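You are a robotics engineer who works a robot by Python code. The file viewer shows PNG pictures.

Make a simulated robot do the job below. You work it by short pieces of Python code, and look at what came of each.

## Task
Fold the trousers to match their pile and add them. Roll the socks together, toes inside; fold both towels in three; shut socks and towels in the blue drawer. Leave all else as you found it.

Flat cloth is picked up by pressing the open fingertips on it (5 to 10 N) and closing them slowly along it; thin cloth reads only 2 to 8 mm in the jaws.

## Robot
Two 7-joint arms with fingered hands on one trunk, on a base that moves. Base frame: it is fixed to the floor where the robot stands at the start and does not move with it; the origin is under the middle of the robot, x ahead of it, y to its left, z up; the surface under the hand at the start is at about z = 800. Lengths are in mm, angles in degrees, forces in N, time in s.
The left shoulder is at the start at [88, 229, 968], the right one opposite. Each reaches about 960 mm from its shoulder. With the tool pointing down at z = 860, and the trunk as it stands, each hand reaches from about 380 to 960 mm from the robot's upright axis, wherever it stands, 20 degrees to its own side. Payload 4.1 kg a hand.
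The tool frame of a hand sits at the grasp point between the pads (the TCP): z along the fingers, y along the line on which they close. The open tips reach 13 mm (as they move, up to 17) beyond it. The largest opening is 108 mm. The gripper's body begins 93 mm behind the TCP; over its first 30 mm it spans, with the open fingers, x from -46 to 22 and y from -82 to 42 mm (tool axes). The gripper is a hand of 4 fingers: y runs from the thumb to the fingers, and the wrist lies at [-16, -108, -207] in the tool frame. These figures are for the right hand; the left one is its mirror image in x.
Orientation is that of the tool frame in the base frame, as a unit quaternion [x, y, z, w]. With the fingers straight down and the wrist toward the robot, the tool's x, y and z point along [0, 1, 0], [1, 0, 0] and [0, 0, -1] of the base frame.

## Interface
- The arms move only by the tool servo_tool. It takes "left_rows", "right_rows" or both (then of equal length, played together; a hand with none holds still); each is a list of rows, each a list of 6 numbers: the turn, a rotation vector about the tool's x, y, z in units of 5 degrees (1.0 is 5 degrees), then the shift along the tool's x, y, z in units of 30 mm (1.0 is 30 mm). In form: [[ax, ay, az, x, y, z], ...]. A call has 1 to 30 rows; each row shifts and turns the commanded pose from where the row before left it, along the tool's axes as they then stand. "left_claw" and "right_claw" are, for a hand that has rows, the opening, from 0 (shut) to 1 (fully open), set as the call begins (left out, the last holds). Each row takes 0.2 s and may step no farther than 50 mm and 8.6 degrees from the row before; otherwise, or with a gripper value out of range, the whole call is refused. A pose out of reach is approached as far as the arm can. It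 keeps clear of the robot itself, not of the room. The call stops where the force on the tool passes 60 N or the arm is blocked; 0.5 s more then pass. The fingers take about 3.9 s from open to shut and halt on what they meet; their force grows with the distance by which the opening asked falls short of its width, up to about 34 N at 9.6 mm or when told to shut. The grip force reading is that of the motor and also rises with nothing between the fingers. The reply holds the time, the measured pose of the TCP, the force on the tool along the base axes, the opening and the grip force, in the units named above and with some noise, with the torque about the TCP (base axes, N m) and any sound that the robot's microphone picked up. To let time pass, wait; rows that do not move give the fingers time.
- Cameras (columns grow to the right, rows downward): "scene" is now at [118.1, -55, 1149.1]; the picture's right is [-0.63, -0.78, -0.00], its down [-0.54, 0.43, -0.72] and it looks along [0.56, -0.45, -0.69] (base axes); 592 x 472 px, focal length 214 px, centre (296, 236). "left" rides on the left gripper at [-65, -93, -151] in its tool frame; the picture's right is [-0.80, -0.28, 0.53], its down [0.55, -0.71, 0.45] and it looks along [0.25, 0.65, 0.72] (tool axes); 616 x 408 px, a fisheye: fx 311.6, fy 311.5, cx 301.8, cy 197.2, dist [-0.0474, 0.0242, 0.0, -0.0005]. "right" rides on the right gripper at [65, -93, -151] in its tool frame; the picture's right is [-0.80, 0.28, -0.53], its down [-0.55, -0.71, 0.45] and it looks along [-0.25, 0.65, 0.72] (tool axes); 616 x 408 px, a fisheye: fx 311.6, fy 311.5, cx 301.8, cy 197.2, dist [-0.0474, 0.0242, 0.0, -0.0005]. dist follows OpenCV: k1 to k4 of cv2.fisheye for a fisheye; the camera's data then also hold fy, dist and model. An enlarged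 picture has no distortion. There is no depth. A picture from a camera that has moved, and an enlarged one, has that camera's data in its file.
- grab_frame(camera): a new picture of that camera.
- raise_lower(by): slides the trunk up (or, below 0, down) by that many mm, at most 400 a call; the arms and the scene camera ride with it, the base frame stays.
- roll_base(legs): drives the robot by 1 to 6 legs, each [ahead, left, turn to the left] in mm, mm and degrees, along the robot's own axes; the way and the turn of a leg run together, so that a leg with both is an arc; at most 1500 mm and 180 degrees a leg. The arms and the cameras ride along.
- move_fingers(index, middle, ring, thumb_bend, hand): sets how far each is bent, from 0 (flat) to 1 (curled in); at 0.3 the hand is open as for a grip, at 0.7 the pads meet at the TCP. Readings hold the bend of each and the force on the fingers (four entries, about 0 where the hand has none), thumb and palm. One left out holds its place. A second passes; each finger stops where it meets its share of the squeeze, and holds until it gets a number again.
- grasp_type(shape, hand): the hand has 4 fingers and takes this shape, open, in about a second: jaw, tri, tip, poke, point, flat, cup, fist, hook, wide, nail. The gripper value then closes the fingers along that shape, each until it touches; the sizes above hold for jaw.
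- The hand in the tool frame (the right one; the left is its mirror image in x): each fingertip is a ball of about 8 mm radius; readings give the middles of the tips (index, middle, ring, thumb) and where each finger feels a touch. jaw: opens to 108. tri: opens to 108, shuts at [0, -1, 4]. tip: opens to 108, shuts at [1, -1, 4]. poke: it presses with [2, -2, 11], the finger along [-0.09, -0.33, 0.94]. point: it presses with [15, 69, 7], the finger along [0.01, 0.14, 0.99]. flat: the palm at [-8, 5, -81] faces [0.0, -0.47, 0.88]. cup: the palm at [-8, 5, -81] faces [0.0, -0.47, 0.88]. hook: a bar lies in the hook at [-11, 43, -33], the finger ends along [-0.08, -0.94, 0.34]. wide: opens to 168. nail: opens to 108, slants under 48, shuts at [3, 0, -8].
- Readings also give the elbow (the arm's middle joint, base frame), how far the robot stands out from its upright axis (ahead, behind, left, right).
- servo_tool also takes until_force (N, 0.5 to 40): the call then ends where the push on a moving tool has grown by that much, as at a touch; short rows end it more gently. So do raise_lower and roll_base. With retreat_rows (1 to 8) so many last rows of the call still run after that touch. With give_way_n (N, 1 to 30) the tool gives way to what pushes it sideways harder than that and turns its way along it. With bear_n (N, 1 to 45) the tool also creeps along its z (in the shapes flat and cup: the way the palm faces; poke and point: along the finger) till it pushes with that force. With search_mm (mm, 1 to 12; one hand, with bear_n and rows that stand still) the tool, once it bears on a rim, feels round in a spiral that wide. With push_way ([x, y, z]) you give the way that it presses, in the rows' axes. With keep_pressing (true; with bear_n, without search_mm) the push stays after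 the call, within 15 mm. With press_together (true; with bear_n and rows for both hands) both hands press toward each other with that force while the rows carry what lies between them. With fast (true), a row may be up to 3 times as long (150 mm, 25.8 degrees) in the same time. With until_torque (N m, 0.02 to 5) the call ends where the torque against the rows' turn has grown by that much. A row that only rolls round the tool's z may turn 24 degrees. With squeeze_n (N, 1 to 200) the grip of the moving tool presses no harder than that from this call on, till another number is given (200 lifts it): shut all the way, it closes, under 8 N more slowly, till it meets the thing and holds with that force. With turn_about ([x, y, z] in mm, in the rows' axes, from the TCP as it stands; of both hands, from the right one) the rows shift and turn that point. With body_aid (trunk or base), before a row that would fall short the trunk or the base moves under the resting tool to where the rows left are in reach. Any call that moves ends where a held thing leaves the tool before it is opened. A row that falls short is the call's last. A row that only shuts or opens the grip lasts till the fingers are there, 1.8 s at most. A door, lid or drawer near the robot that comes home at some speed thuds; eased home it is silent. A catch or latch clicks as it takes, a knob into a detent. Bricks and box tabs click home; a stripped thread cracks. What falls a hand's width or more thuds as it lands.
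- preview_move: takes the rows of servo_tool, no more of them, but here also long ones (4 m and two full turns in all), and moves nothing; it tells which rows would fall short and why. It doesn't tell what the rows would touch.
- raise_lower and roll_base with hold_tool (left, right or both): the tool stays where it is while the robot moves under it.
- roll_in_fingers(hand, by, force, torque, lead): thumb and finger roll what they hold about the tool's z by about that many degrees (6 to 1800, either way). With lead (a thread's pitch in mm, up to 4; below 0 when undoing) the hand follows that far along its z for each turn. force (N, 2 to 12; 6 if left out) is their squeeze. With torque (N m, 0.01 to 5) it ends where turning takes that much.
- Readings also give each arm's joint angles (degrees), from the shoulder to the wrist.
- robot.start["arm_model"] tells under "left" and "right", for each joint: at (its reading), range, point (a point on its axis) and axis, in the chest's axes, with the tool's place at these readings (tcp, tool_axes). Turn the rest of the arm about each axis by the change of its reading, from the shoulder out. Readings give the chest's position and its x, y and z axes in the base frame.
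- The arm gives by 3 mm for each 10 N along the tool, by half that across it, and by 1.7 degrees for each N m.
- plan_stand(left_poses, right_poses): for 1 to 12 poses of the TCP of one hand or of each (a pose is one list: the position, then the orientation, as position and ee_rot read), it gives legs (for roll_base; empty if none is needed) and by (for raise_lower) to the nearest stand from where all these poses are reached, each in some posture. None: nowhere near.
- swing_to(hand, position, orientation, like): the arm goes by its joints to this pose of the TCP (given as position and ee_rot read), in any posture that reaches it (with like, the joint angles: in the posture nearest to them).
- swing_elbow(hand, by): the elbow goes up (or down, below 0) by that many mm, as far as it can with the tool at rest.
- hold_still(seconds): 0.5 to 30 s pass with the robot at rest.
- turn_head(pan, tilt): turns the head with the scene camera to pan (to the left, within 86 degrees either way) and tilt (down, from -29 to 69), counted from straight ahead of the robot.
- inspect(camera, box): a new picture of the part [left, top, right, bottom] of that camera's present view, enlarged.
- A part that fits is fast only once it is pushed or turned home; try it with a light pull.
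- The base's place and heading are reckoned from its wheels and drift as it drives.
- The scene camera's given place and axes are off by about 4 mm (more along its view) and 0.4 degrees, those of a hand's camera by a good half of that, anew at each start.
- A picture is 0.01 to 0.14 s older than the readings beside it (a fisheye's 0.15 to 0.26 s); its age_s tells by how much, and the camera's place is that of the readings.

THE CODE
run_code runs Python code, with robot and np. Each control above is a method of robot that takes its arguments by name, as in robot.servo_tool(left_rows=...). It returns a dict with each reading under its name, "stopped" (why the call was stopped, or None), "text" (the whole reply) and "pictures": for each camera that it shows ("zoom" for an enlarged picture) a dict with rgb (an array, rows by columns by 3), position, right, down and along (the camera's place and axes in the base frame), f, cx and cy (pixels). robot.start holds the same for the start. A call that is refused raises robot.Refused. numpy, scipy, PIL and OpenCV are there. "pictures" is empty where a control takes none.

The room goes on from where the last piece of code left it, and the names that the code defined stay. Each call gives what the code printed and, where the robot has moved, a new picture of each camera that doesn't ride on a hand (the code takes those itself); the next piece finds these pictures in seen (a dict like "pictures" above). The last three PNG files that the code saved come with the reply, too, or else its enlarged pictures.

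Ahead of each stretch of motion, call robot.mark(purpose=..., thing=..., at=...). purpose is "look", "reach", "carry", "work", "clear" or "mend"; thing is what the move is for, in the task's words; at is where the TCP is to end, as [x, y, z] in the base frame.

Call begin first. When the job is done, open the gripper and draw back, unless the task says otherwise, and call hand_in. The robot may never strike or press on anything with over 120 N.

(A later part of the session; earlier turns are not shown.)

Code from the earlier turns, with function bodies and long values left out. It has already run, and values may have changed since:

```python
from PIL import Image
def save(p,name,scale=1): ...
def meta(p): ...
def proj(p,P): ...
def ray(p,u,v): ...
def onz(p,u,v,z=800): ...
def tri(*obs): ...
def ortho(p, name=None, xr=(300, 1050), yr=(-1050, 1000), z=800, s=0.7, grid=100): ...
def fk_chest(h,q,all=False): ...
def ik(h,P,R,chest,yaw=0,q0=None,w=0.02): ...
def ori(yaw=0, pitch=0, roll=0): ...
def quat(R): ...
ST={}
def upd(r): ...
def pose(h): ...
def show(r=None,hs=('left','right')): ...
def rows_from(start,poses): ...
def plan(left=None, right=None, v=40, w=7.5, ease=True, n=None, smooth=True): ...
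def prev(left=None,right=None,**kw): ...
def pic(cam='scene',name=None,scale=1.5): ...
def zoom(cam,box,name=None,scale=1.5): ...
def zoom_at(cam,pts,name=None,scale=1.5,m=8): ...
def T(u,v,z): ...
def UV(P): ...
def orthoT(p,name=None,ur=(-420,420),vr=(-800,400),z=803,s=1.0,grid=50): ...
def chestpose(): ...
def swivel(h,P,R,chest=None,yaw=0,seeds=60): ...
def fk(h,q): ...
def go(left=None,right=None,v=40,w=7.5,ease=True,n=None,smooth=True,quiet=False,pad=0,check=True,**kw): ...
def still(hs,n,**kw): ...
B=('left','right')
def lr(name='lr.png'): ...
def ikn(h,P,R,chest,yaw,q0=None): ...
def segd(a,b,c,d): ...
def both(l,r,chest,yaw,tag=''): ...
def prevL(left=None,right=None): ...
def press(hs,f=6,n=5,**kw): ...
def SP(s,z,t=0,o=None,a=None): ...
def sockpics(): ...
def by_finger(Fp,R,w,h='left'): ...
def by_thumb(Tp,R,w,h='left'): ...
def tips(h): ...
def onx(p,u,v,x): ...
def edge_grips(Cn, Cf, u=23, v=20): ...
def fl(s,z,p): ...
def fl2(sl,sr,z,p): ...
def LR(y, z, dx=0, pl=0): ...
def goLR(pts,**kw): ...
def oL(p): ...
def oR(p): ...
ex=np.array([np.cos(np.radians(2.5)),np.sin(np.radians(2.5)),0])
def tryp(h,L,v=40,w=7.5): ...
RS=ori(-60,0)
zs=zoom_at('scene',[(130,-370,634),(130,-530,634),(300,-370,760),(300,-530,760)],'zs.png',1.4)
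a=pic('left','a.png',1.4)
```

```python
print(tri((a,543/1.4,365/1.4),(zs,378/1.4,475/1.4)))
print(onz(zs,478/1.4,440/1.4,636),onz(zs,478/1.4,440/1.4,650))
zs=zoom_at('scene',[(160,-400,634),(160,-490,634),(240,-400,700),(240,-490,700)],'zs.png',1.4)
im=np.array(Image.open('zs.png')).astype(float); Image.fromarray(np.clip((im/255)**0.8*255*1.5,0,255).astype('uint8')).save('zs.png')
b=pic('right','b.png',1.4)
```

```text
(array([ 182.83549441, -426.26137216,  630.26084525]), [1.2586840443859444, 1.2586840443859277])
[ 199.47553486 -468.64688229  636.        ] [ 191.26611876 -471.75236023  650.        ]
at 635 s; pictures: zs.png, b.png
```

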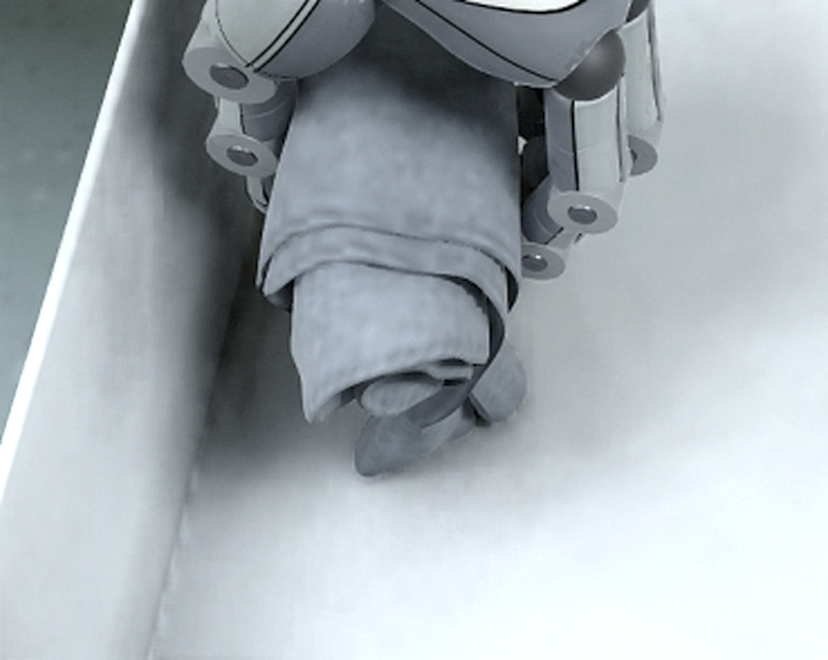

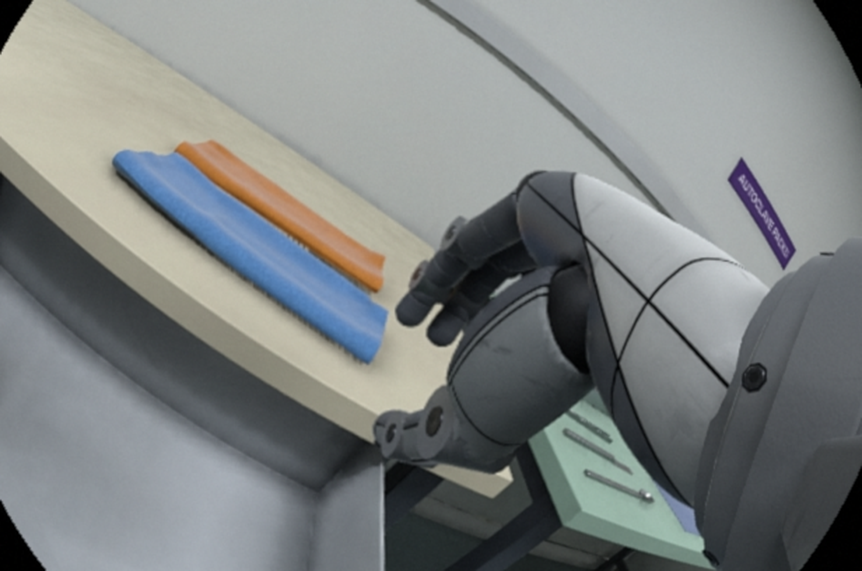

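```python
r=go(left=[((215.5,-468,701),ori(-87.5,-15)),((216.5,-492,688),ori(-87.5,-12)),((217,-508,670),ori(-87.5,-9))],v=12,pad=1)
def bright(n,g=1.5):
    im=np.array(Image.open(n)).astype(float); Image.fromarray(np.clip((im/255)**0.8*255*g,0,255).astype('uint8')).save(n)
zs=zoom_at('scene',[(150,-420,634),(150,-560,634),(260,-420,700),(260,-560,700)],'zs.png',1.4); bright('zs.png',1.3)
a=pic('left','a.png',1.4); bright('a.png',1.3)
```

```text
> left joints allow a turn about the tool's z of: [170.0, -140.0]
l [ 217.5 -507.9  670.1] yaw -87.5 z [-0.01  0.15 -0.99] F [-2.4, -0.7, -2.6] w 35.6 gf 0.8 q [50, 44, -64, 108, 74, -62, -24] el [13.0, -166.0, 931.0]
t 637.3 base [-331.2, -625.0, 2.6] chest [-327.9, -624.2, 1088.5]
at 637 s; pictures: scene, zs.png, a.png
```

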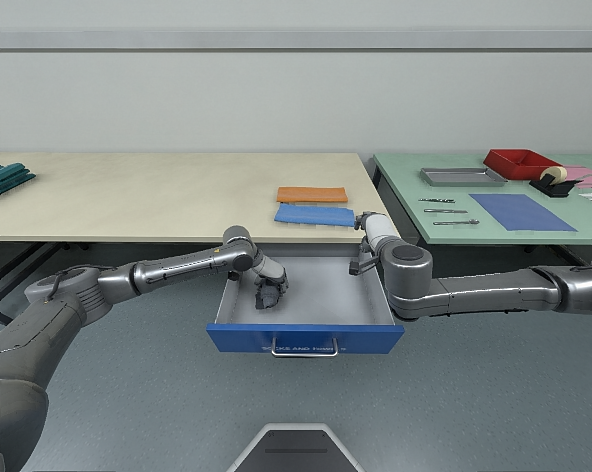

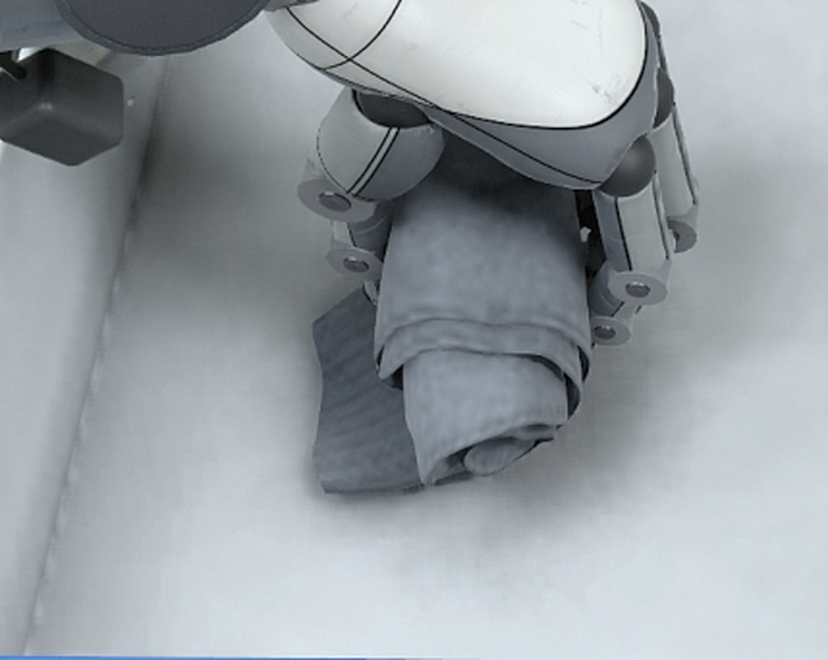

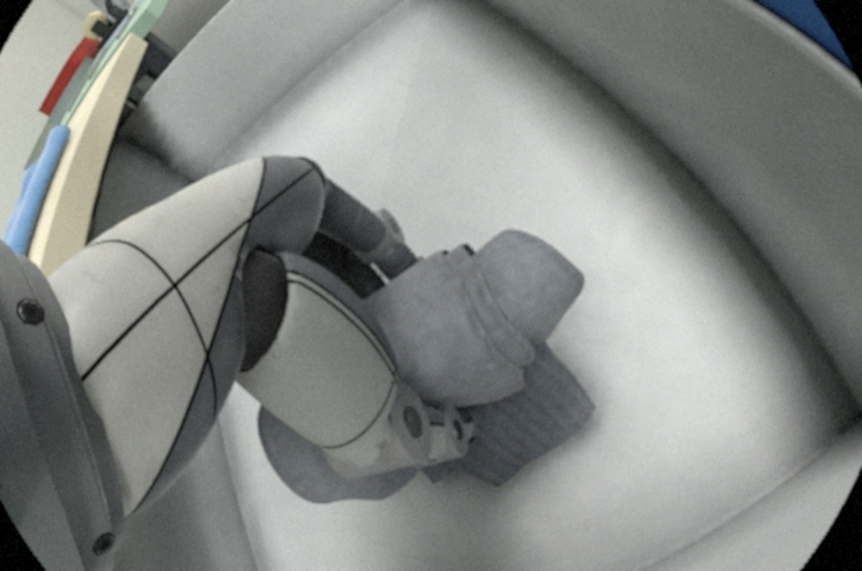

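```python
RS2=ori(-87.5,-6)
r=go(left=[((217,-511,649),RS2)],n=5,ease=False,until_force=6)
print(tips('left'))
zc=pose('left')[0][2]+(1.5 if r.get('stopped') else 0)
r=go(left=[((215,-466,zc),RS2)],v=12)
zs=zoom_at('scene',[(150,-380,634),(150,-530,634),(260,-380,700),(260,-530,700)],'zs.png',1.4); bright('zs.png',1.3)
a=pic('left','a.png',1.4); bright('a.png',1.3)
```

```text
> left joints allow a turn about the tool's z of: [170.0, -150.0]
l [ 217.7 -511.3  648.8] yaw -87.4 z [-0.    0.1  -0.99] F [0.6, -1.0, -1.3] w 35.6 gf 0.9 q [48, 43, -64, 106, 74, -58, -27] el [4.0, -167.0, 917.0]
t 639.5 base [-331.2, -625.0, 2.6] chest [-328.0, -624.2, 1088.5]
[[ 210.7 -536.   642.3]
 [ 229.2 -529.3  643. ]
 [ 245.5 -527.6  646.2]
 [ 218.5 -482.6  649. ]]
  > left joints allow a turn about the tool's z of: [170.0, -160.0]
l [ 215.  -465.6  648.9] yaw -87.4 z [-0.    0.1  -0.99] F [-1.0, -1.1, -1.5] w 35.6 gf 0.8 q [46, 48, -63, 107, 78, -58, -32] el [-15.0, -138.0, 928.0]
t 641.2 base [-331.2, -625.0, 2.6] chest [-328.1, -624.0, 1088.5]
at 641 s; pictures: scene, zs.png, a.png
```

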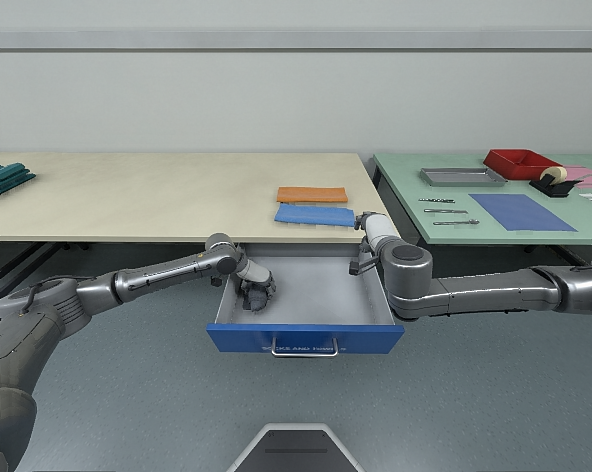

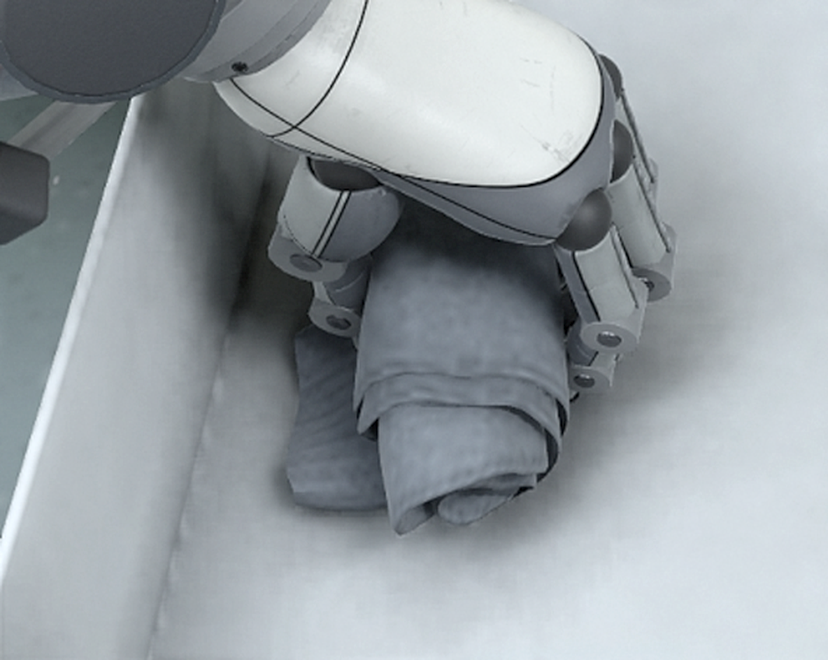

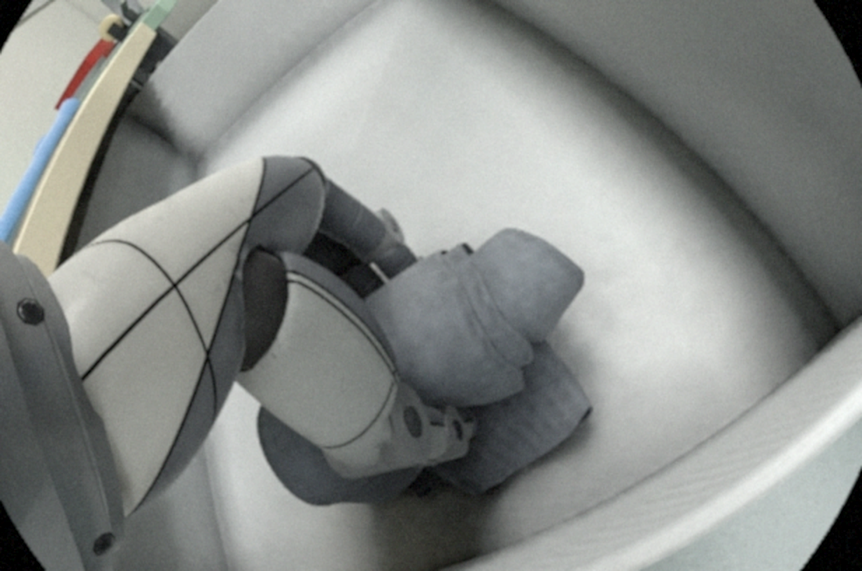

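```python
print(tri((a,590/1.4,414/1.4),(zs,293/1.4,503/1.4)))
print(ST['left_bend'])
P,R=pose('left')
r=go(left=[(P+np.array([0,1,-8]),RS2)],n=4,ease=False,until_force=5)
print(tips('left'))
```

```text
(array([ 166.04130695, -417.35395715,  634.07981817]), [1.341693172643037, 1.3416931726429078])
[0.57, 0.62, 0.63, 0.55]
  > left joints allow a turn about the tool's z of: [170.0, -160.0]
l [ 214.9 -465.5  643.9] yaw -87.5 z [-0.    0.1  -0.99] F [-1.1, -1.5, 3.2] w 35.8 gf 0.9 q [46, 48, -63, 106, 78, -57, -32] el [-16.0, -139.0, 925.0]
t 642.3 base [-331.2, -625.0, 2.6] chest [-328.6, -624.3, 1088.6]
[[ 207.9 -490.2  637.5]
 [ 226.3 -483.5  638.1]
 [ 242.7 -481.8  641.4]
 [ 215.7 -436.8  644. ]]
at 642 s; pictures: scene
```

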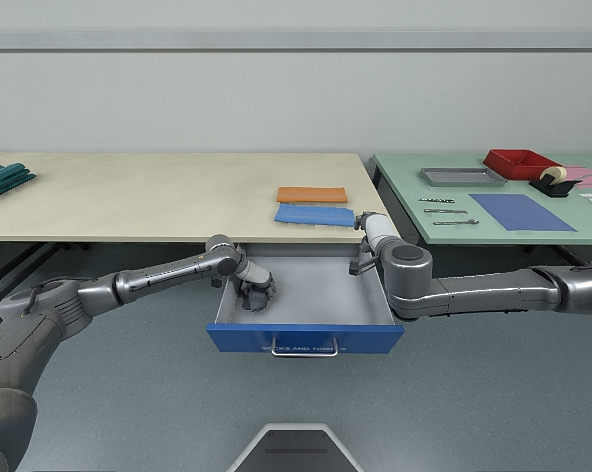

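```python
robot.mark(purpose='clear',thing='socks',at=[225,-470,800])
P,R=pose('left')
r=go(left=[(P+np.array([0,0,5]),RS2)],n=1,quiet=True)
r=robot.move_fingers(hand='left',thumb_bend=0.38); show(r,('left',)); print(tips('left'))
zs=zoom_at('scene',[(150,-380,634),(150,-530,634),(260,-380,700),(260,-530,700)],'zs.png',1.4); bright('zs.png',1.3)
a=pic('left','a.png',1.4); bright('a.png',1.3)
```

```text
l [ 215.1 -465.   645.6] yaw -87.9 z [-0.01  0.11 -0.99] F [-2.4, -0.6, -2.9] w 58.4 gf 0.1 q [46, 48, -63, 106, 79, -58, -33] el [-13.0, -140.0, 927.0]
t 644.4 base [-331.2, -625.0, 2.6] chest [-328.0, -624.1, 1088.5]
[[ 207.9 -489.6  639.1]
 [ 226.3 -483.1  639.6]
 [ 242.7 -481.5  642.7]
 [ 218.8 -417.8  647.8]]
at 644 s; pictures: scene, zs.png, a.png
```

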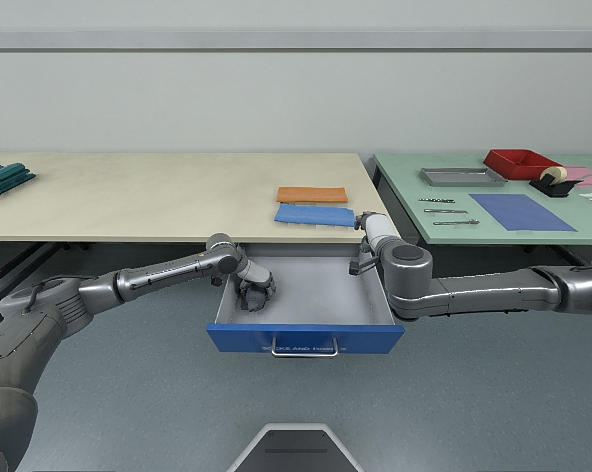

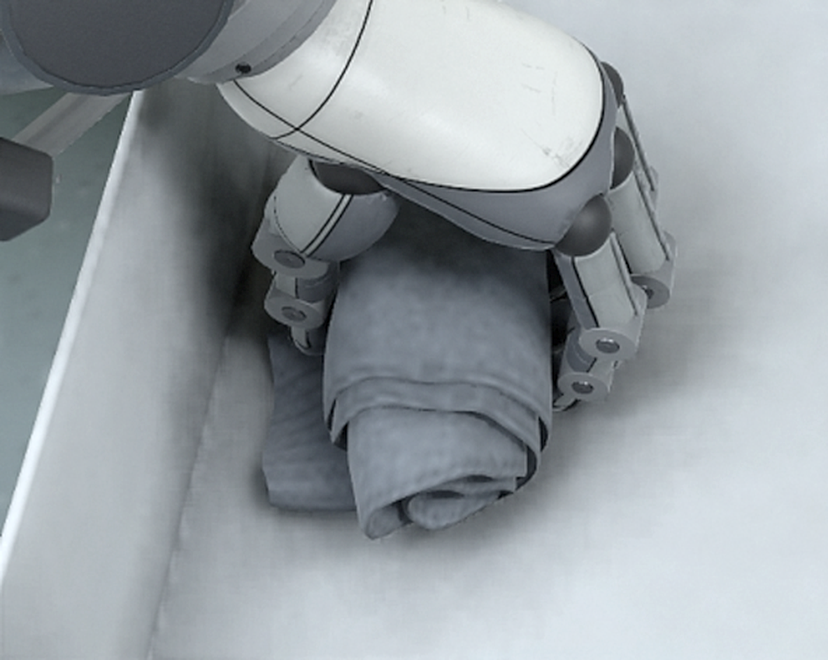

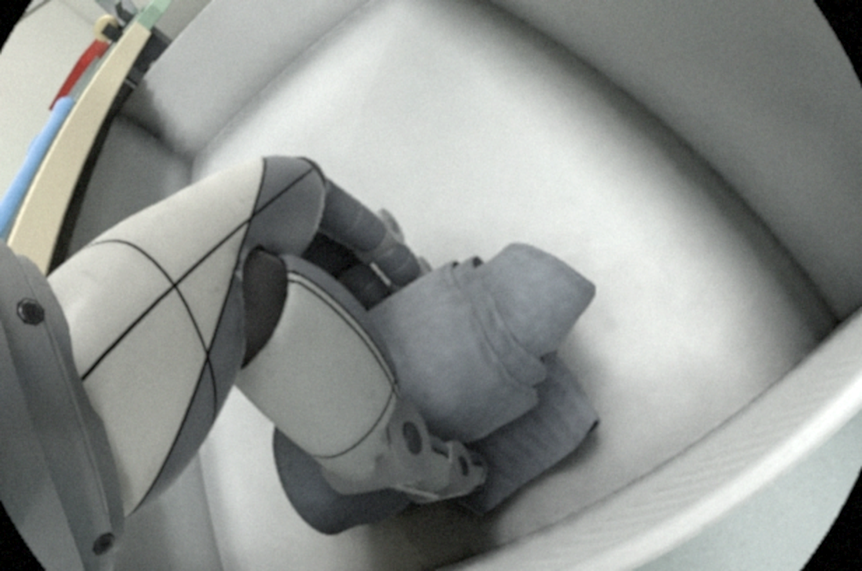

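```python
P,R=pose('left')
r=go(left=[(P+np.array([0,-1,5]),RS2)],n=5,ease=False,left_claw=0.88,quiet=True)
r=go(left=[((215,-467,700),RS2),((215,-480,790),ori(-80,-4)),((230,-510,860),ori(-45,12)),((280,-535,888),ori(2.5,30))],v=40,left_claw=0.6)
zs=zoom_at('scene',[(150,-380,634),(150,-530,634),(280,-380,700),(280,-530,700)],'zs.png',1.4); bright('zs.png',1.2)
a,b=lr()
zt=zoom_at('scene',[(350,-450,800),(350,-850,800),(680,-450,800),(680,-850,800)],'zt.png',1.7)
```

```text
> left joints allow a turn about the tool's z of: [330.0, -60.0]
l [ 279.2 -535.6  888.5] yaw 2.6 z [ 0.5   0.02 -0.86] F [1.6, 0.3, -2.2] w 64.2 gf 0.1 q [42, 28, -56, 126, -12, -96, 69] el [1.0, -244.0, 849.0]
t 649.9 base [-331.2, -625.0, 2.6] chest [-328.2, -624.6, 1089.4]
at 650 s; pictures: scene, zs.png, lr.png, zt.png
```

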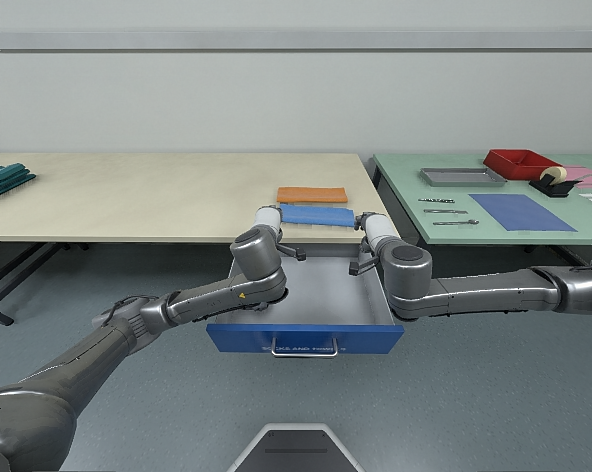

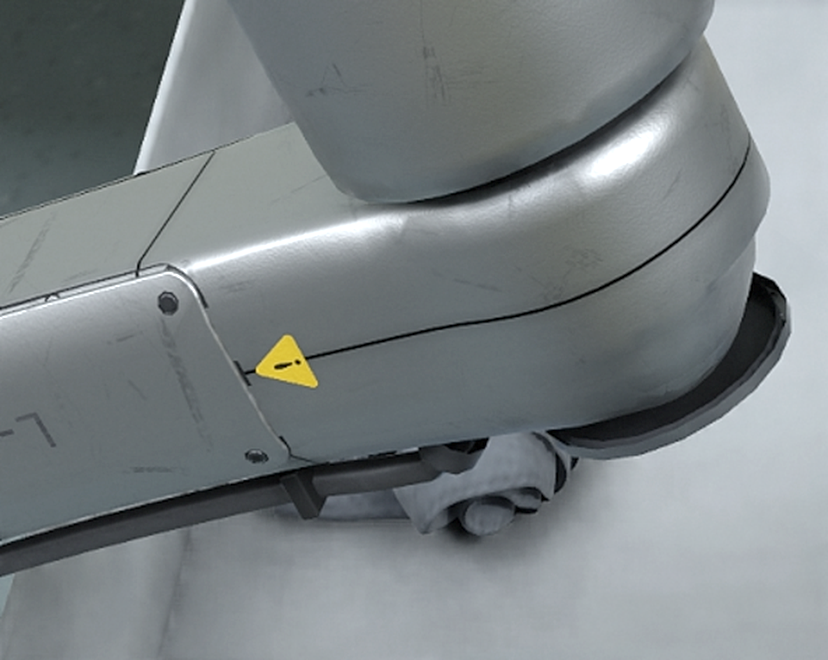

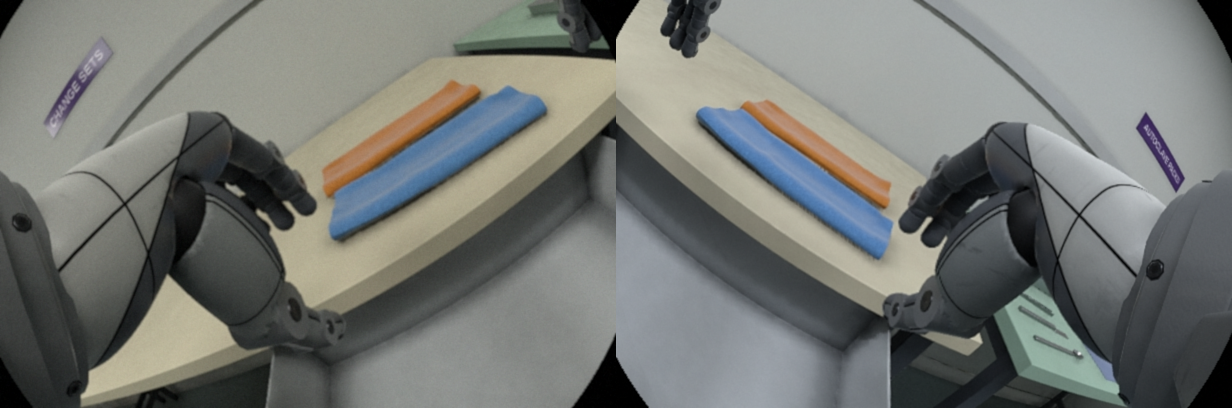

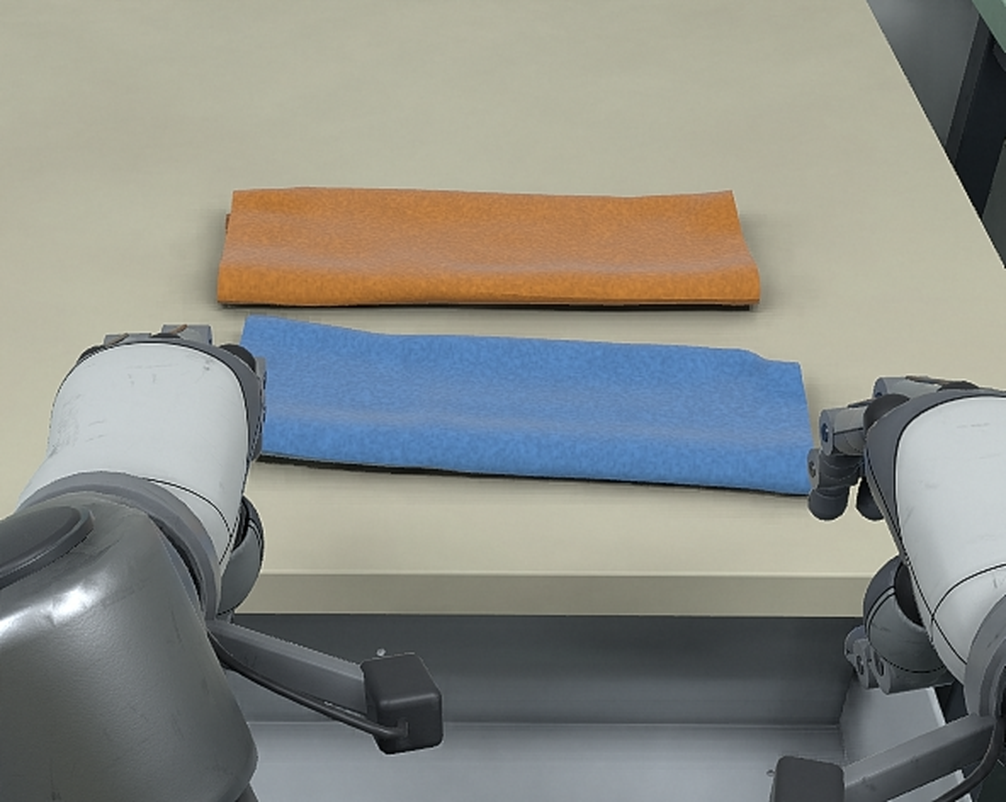

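```python
za=zoom_at('left',[(340,-480,800),(350,-830,800),(680,-480,810),(680,-830,810)],'za.png',1.4)
zb=zoom_at('right',[(340,-480,800),(350,-830,800),(680,-480,810),(680,-830,810)],'zb.png',1.4)
o1=ortho(zt,None,xr=(330,700),yr=(-850,-450),z=806,s=1.4,grid=50)
o2=ortho(za,None,xr=(330,700),yr=(-850,-450),z=806,s=1.4,grid=50)
o3=ortho(zb,None,xr=(330,700),yr=(-850,-450),z=806,s=1.4,grid=50)
Image.fromarray(np.hstack([o1,o2,o3])).save('o.png')
```

```text
at 650 s; pictures: za.png, zb.png, o.png
```

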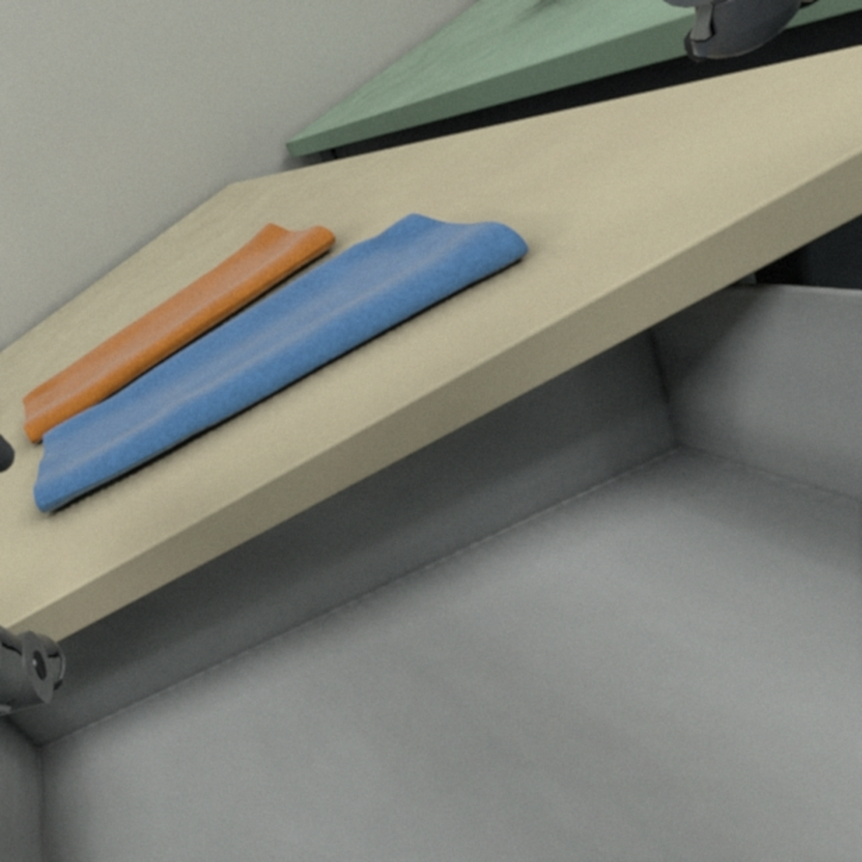

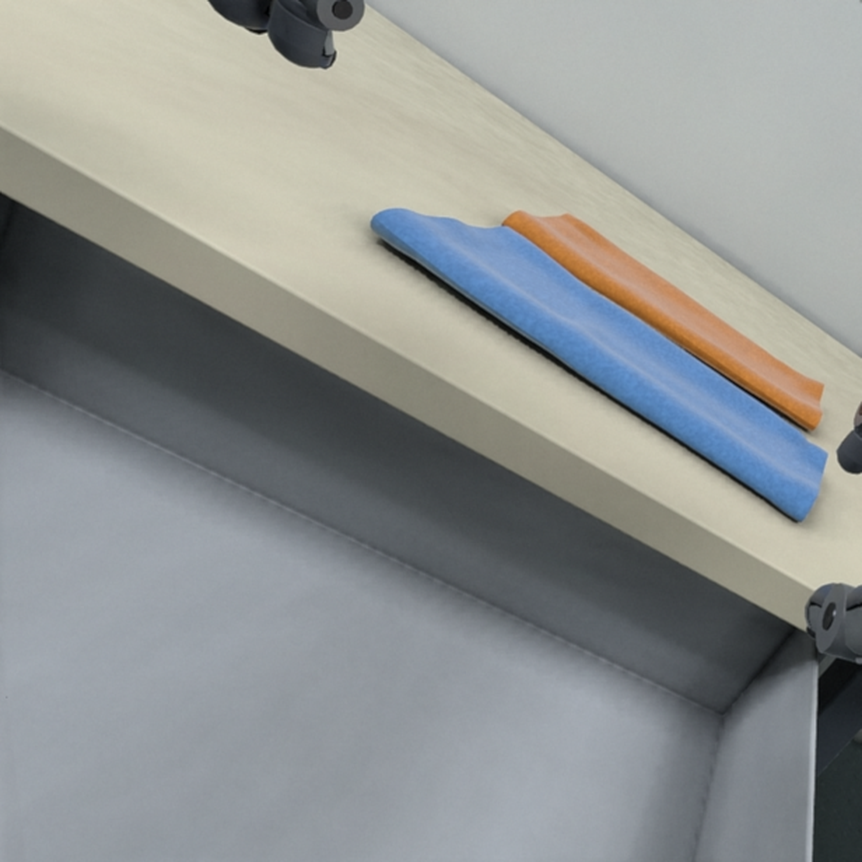

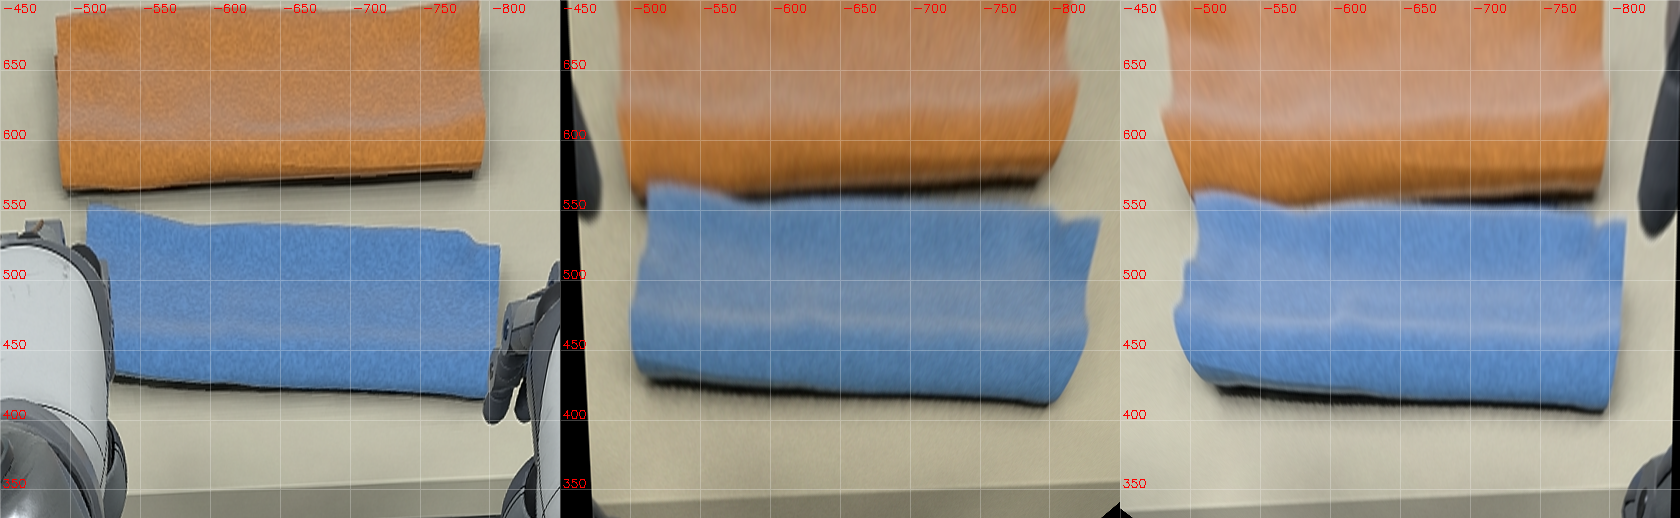

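```python
robot.mark(purpose='reach',thing='blue towel',at=[466,-538,821])
r=robot.swing_elbow(hand='left',by=160); show(r,('left',))
for h in B:
    r=robot.move_fingers(hand=h,index=0.69,middle=0.69,ring=0.69,thumb_bend=0.22); upd(r)
    print(h,ST[h+'_fingertips'],ST[h+'_bend'])
def edge(y): return 343.2+0.0441*(-308-y)
def byF(h,F,R):
    t=np.array(ST[h+'_fingertips']); m=(t[0]+t[1])/2
    return np.array(F,float)-R@m
R0=ori(0,-2)
FL=np.array([474,-538,817.]); FR=np.array([460,-768,817.])
up=np.array([0,0,1.])
r=go(left=[(byF('left',FL+[-60,0,62],ori(1,10)),ori(1,10)),(byF('left',FL+up*16,R0),R0)],
     right=[(byF('right',FR+[-60,0,62],ori(1,10)),ori(1,10)),(byF('right',FR+up*16,R0),R0)],v=35)
print(tips('left'),tips('right'))
a,b=lr()
```

```text
l [ 279.4 -535.1  888.3] yaw 2.5 z [ 0.5   0.02 -0.86] F [2.5, 0.8, -1.6] w 64.2 gf 0.0 q [65, 44, -83, 129, 1, -96, 100] el [62.0, -189.0, 1004.0]
t 651.2 base [-331.2, -625.0, 2.6] chest [-328.0, -624.5, 1088.5]
left [[-12.6, 30.0, 6.7], [8.4, 29.9, 6.6], [28.1, 32.0, 2.2], [6.8, -58.2, 4.1]] [0.51, 0.52, 0.51, 0.32]
right [[8.6, 9.2, 4.1], [-9.8, 8.4, 5.0], [-27.6, 9.2, 0.3], [-8.1, -68.2, 0.0]] [0.69, 0.68, 0.69, 0.33]
  > left joints allow a turn about the tool's z of: [80.0, -50.0]
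  > right joints allow a turn about the tool's z of: [60.0, -100.0]
l [ 464.5 -539.1  837. ] yaw 0.2 z [-0.04 -0.   -1.  ] F [-2.3, -1.8, -0.4] w 64.2 gf 0.0 q [78, 31, -74, 79, 52, -68, 67] el [114.0, -283.0, 1054.0]
r [ 451.4 -767.5  838.2] yaw -0.0 z [-0.03  0.   -1.  ] F [-2.0, -1.5, -0.7] w 63.2 gf 0.1 q [74, 50, -77, 93, 52, -65, 72] el [110.0, -1032.0, 1076.0]
t 656.5 base [-331.2, -625.0, 2.6] chest [-326.1, -624.4, 1089.2]
[[ 473.4 -547.9  830.8]
 [ 473.2 -530.1  833.5]
 [ 474.6 -511.4  836.2]
 [ 396.1 -532.   841.4]] [[ 460.5 -758.9  833.8]
 [ 459.6 -777.3  832.9]
 [ 460.6 -795.1  837.6]
 [ 383.  -775.3  841.4]]
at 657 s; pictures: scene, lr.png
```

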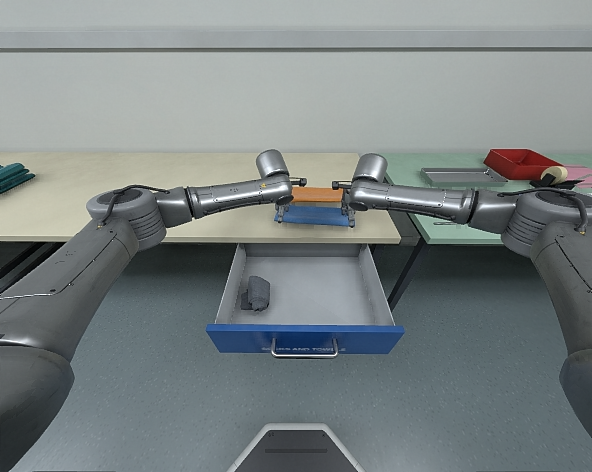

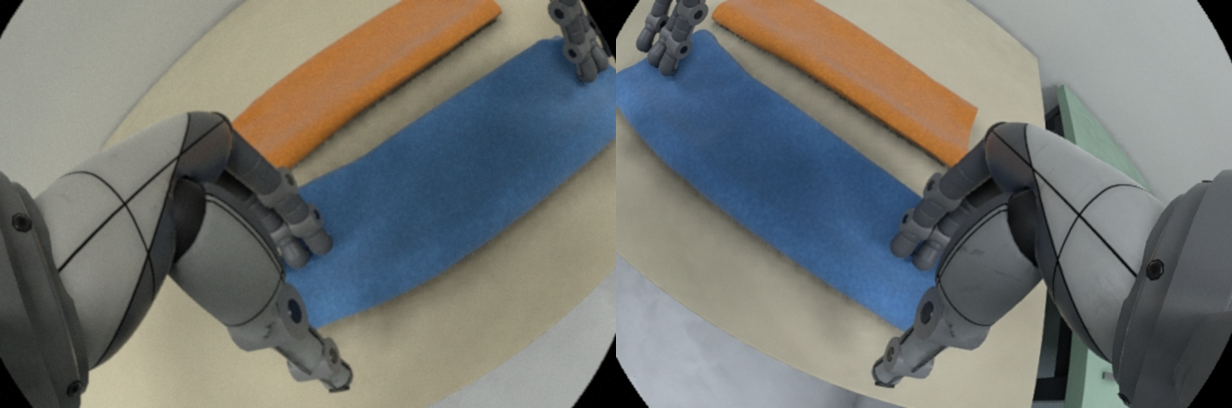

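```python
zs=zoom_at('scene',[(150,-380,630),(150,-530,630),(290,-380,690),(290,-530,690)],'zs.png',1.4); bright('zs.png',1.2)
R0=ori(0,-2)
r=go(left=[(byF('left',FL+up*3,R0),R0)],right=[(byF('right',FR+up*3,R0),R0)],v=8,quiet=True)
r=press(B,5)
print(tips('left'),tips('right'))
```

```text
> left joints allow a turn about the tool's z of: [80.0, -50.0]
  > right joints allow a turn about the tool's z of: [60.0, -100.0]
l [ 465.1 -537.5  820.5] yaw -0.3 z [-0.03  0.   -1.  ] F [0.8, -0.9, 4.9] w 63.4 gf 0.1 q [76, 31, -75, 78, 49, -66, 67] el [111.0, -283.0, 1042.0]
r [ 451.8 -767.8  820.2] yaw -0.0 z [-0.04  0.   -1.  ] F [0.8, -0.5, 4.8] w 62.4 gf 0.1 q [73, 48, -78, 92, 51, -64, 72] el [110.0, -1030.0, 1064.0]
t 660.8 base [-331.2, -625.0, 2.6] chest [-327.8, -624.3, 1089.3]
[[ 472.7 -546.2  816.6]
 [ 474.  -528.6  817.2]
 [ 475.4 -509.9  819.8]
 [ 396.7 -529.8  823.7]] [[ 459.4 -759.5  816.5]
 [ 459.9 -777.5  816.5]
 [ 461.  -795.4  819.5]
 [ 383.4 -775.6  823.6]]
at 661 s; pictures: scene, zs.png
```

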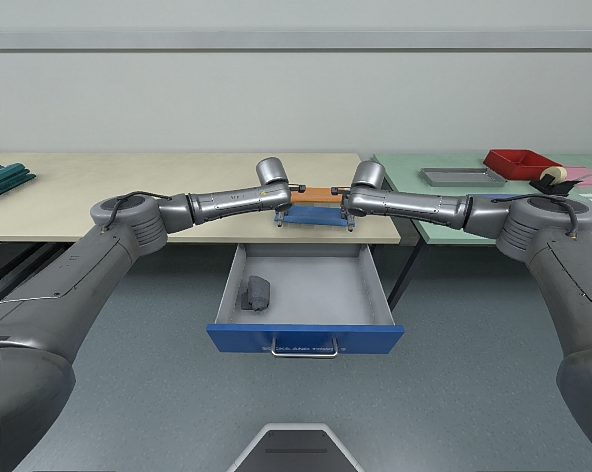

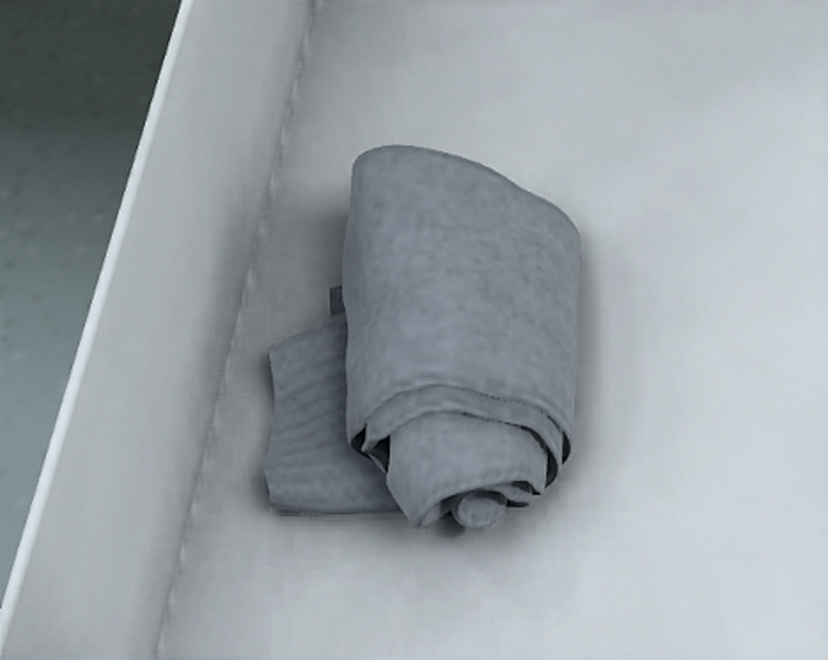

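```python
def Fnow(h):
    t=tips(h); return (t[0]+t[1])/2
fl,fr=Fnow('left'),Fnow('right')
r=go(left=[(byF('left',fl+[1,0,11],R0),R0),(byF('left',fl+[11,0,11],R0),R0),(byF('left',fl+[12,0,1],R0),R0)],
     right=[(byF('right',fr+[1,0,11],R0),R0),(byF('right',fr+[5,0,11],R0),R0),(byF('right',fr+[6,0,1],R0),R0)],v=9,ease=False,quiet=True)
r=press(B,5,n=3)
def drag_to_edge(d_end=3,yl=None,yr=None):
    fl,fr=Fnow('left'),Fnow('right'); D=np.linalg.norm((fl-fr)[:2])
    ym=(fl[1]+fr[1])/2
    eL=np.array([edge(ym+D/2)+d_end,ym+D/2*0.999,fl[2]]); eR=np.array([edge(ym-D/2)+d_end,ym-D/2*0.999,fr[2]])
    L=[];Rr=[]
    dm=((fl[0]-eL[0])+(fr[0]-eR[0]))/2
    for d,p in [(62,3),(42,14),(22,28),(0,45)]:
        u=1-d/dm
        uu=min(1,u/(1-42/dm))   # square the pair up early
        pl=eL+d*ex+(1-uu)*(fl-eL-dm*ex); pr=eR+d*ex+(1-uu)*(fr-eR-dm*ex)
        Rk=ori(2.5*uu,p)
        L.append((byF('left',pl,Rk),Rk)); Rr.append((byF('right',pr,Rk),Rk))
    return L,Rr
L,Rr=drag_to_edge()
robot.mark(purpose='carry',thing='blue towel',at=L[-1][0].tolist())
r=go(left=L,right=Rr,v=13,w=5,bear_n=5)
print(tips('left'),tips('right'))
a,b=lr()
```

```text
> left joints allow a turn about the tool's z of: [70.0, -50.0]
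  > right joints allow a turn about the tool's z of: [60.0, -90.0]
l [ 477.5 -537.6  820.6] yaw 0.2 z [-0.03 -0.   -1.  ] F [-1.7, -0.7, 3.7] w 63.0 gf 0.2 q [76, 29, -75, 74, 51, -65, 65] el [115.0, -295.0, 1043.0]
r [ 457.3 -767.5  819.9] yaw -0.0 z [-0.04  0.   -1.  ] F [-0.6, 0.2, 4.8] w 62.0 gf 0.1 q [73, 48, -77, 90, 51, -64, 71] el [112.0, -1026.0, 1063.0]
t 662.7 base [-331.2, -625.0, 2.6] chest [-327.9, -624.4, 1089.3]
  > left joints allow a turn about the tool's z of: [240.0, -70.0]
  > right joints allow a turn about the tool's z of: [70.0, -350.0]
l [ 352.1 -537.3  806.8] yaw 2.6 z [ 0.71  0.03 -0.7 ] F [3.7, 1.0, 14.2] w 70.8 gf 0.1 q [53, 36, -84, 104, -28, -80, 104] el [34.0, -212.0, 915.0]
r [ 363.5 -767.6  807.8] yaw 2.1 z [ 0.72  0.02 -0.7 ] F [-0.4, -2.1, 13.3] w 69.6 gf 0.0 q [44, 52, -76, 109, -32, -69, 106] el [13.0, -1097.0, 928.0]
t 666.2 base [-331.2, -625.0, 2.6] chest [-330.7, -624.3, 1089.4]
[[ 369.1 -545.   814.4]
 [ 368.1 -526.8  814.4]
 [ 360.4 -508.6  815.4]
 [ 305.2 -531.3  758.9]] [[ 377.7 -757.4  814.8]
 [ 378.6 -776.   814.2]
 [ 373.1 -795.8  815.1]
 [ 315.5 -777.5  759.3]]
at 666 s; pictures: scene, lr.png
```

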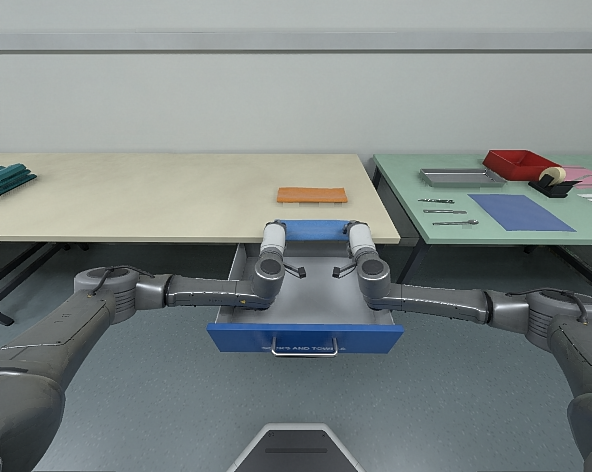

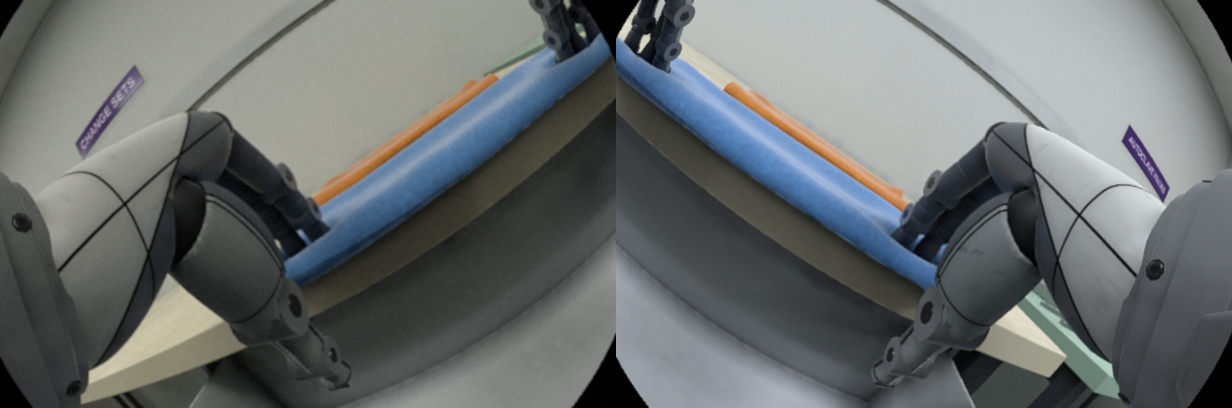

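```python
pl,Rl=pose('left'); pr,Rr_=pose('right')
r=go(left=[(pl-9*ex+up*4.5,None)],right=[(pr-9*ex+up*4.2,None)],n=3,ease=False,pad=1)
print(tips('left'),tips('right'),edge(-537),edge(-768))
za=zoom('left',[250,130,450,330],'za.png',1.2); zb=zoom('right',[166,130,366,330],'zb.png',1.2)
zt=zoom_at('scene',[(300,-480,800),(300,-830,800),(450,-480,830),(450,-830,830)],'zt.png',1.5)
```

```text
> left joints allow a turn about the tool's z of: [240.0, -70.0]
  > right joints allow a turn about the tool's z of: [70.0, -350.0]
l [ 343.5 -537.9  808.1] yaw 2.6 z [ 0.71  0.03 -0.7 ] F [3.1, -1.1, 4.8] w 72.2 gf 0.1 q [53, 36, -84, 106, -28, -82, 103] el [32.0, -209.0, 914.0]
r [ 354.6 -767.9  809.2] yaw 2.3 z [ 0.71  0.03 -0.7 ] F [0.8, 1.1, 6.8] w 68.0 gf 0.0 q [43, 52, -76, 112, -32, -70, 105] el [9.0, -1101.0, 927.0]
t 667.5 base [-331.2, -625.0, 2.6] chest [-329.4, -624.3, 1089.2]
[[ 360.  -547.8  815.3]
 [ 360.3 -528.4  815.6]
 [ 349.9 -509.8  815.2]
 [ 293.6 -532.3  759.1]] [[ 367.6 -758.5  813.8]
 [ 368.3 -776.4  814.7]
 [ 364.1 -795.7  815.4]
 [ 306.3 -777.8  761. ]] 353.2989 363.486
at 668 s; pictures: scene, za.png, zb.png, zt.png
```

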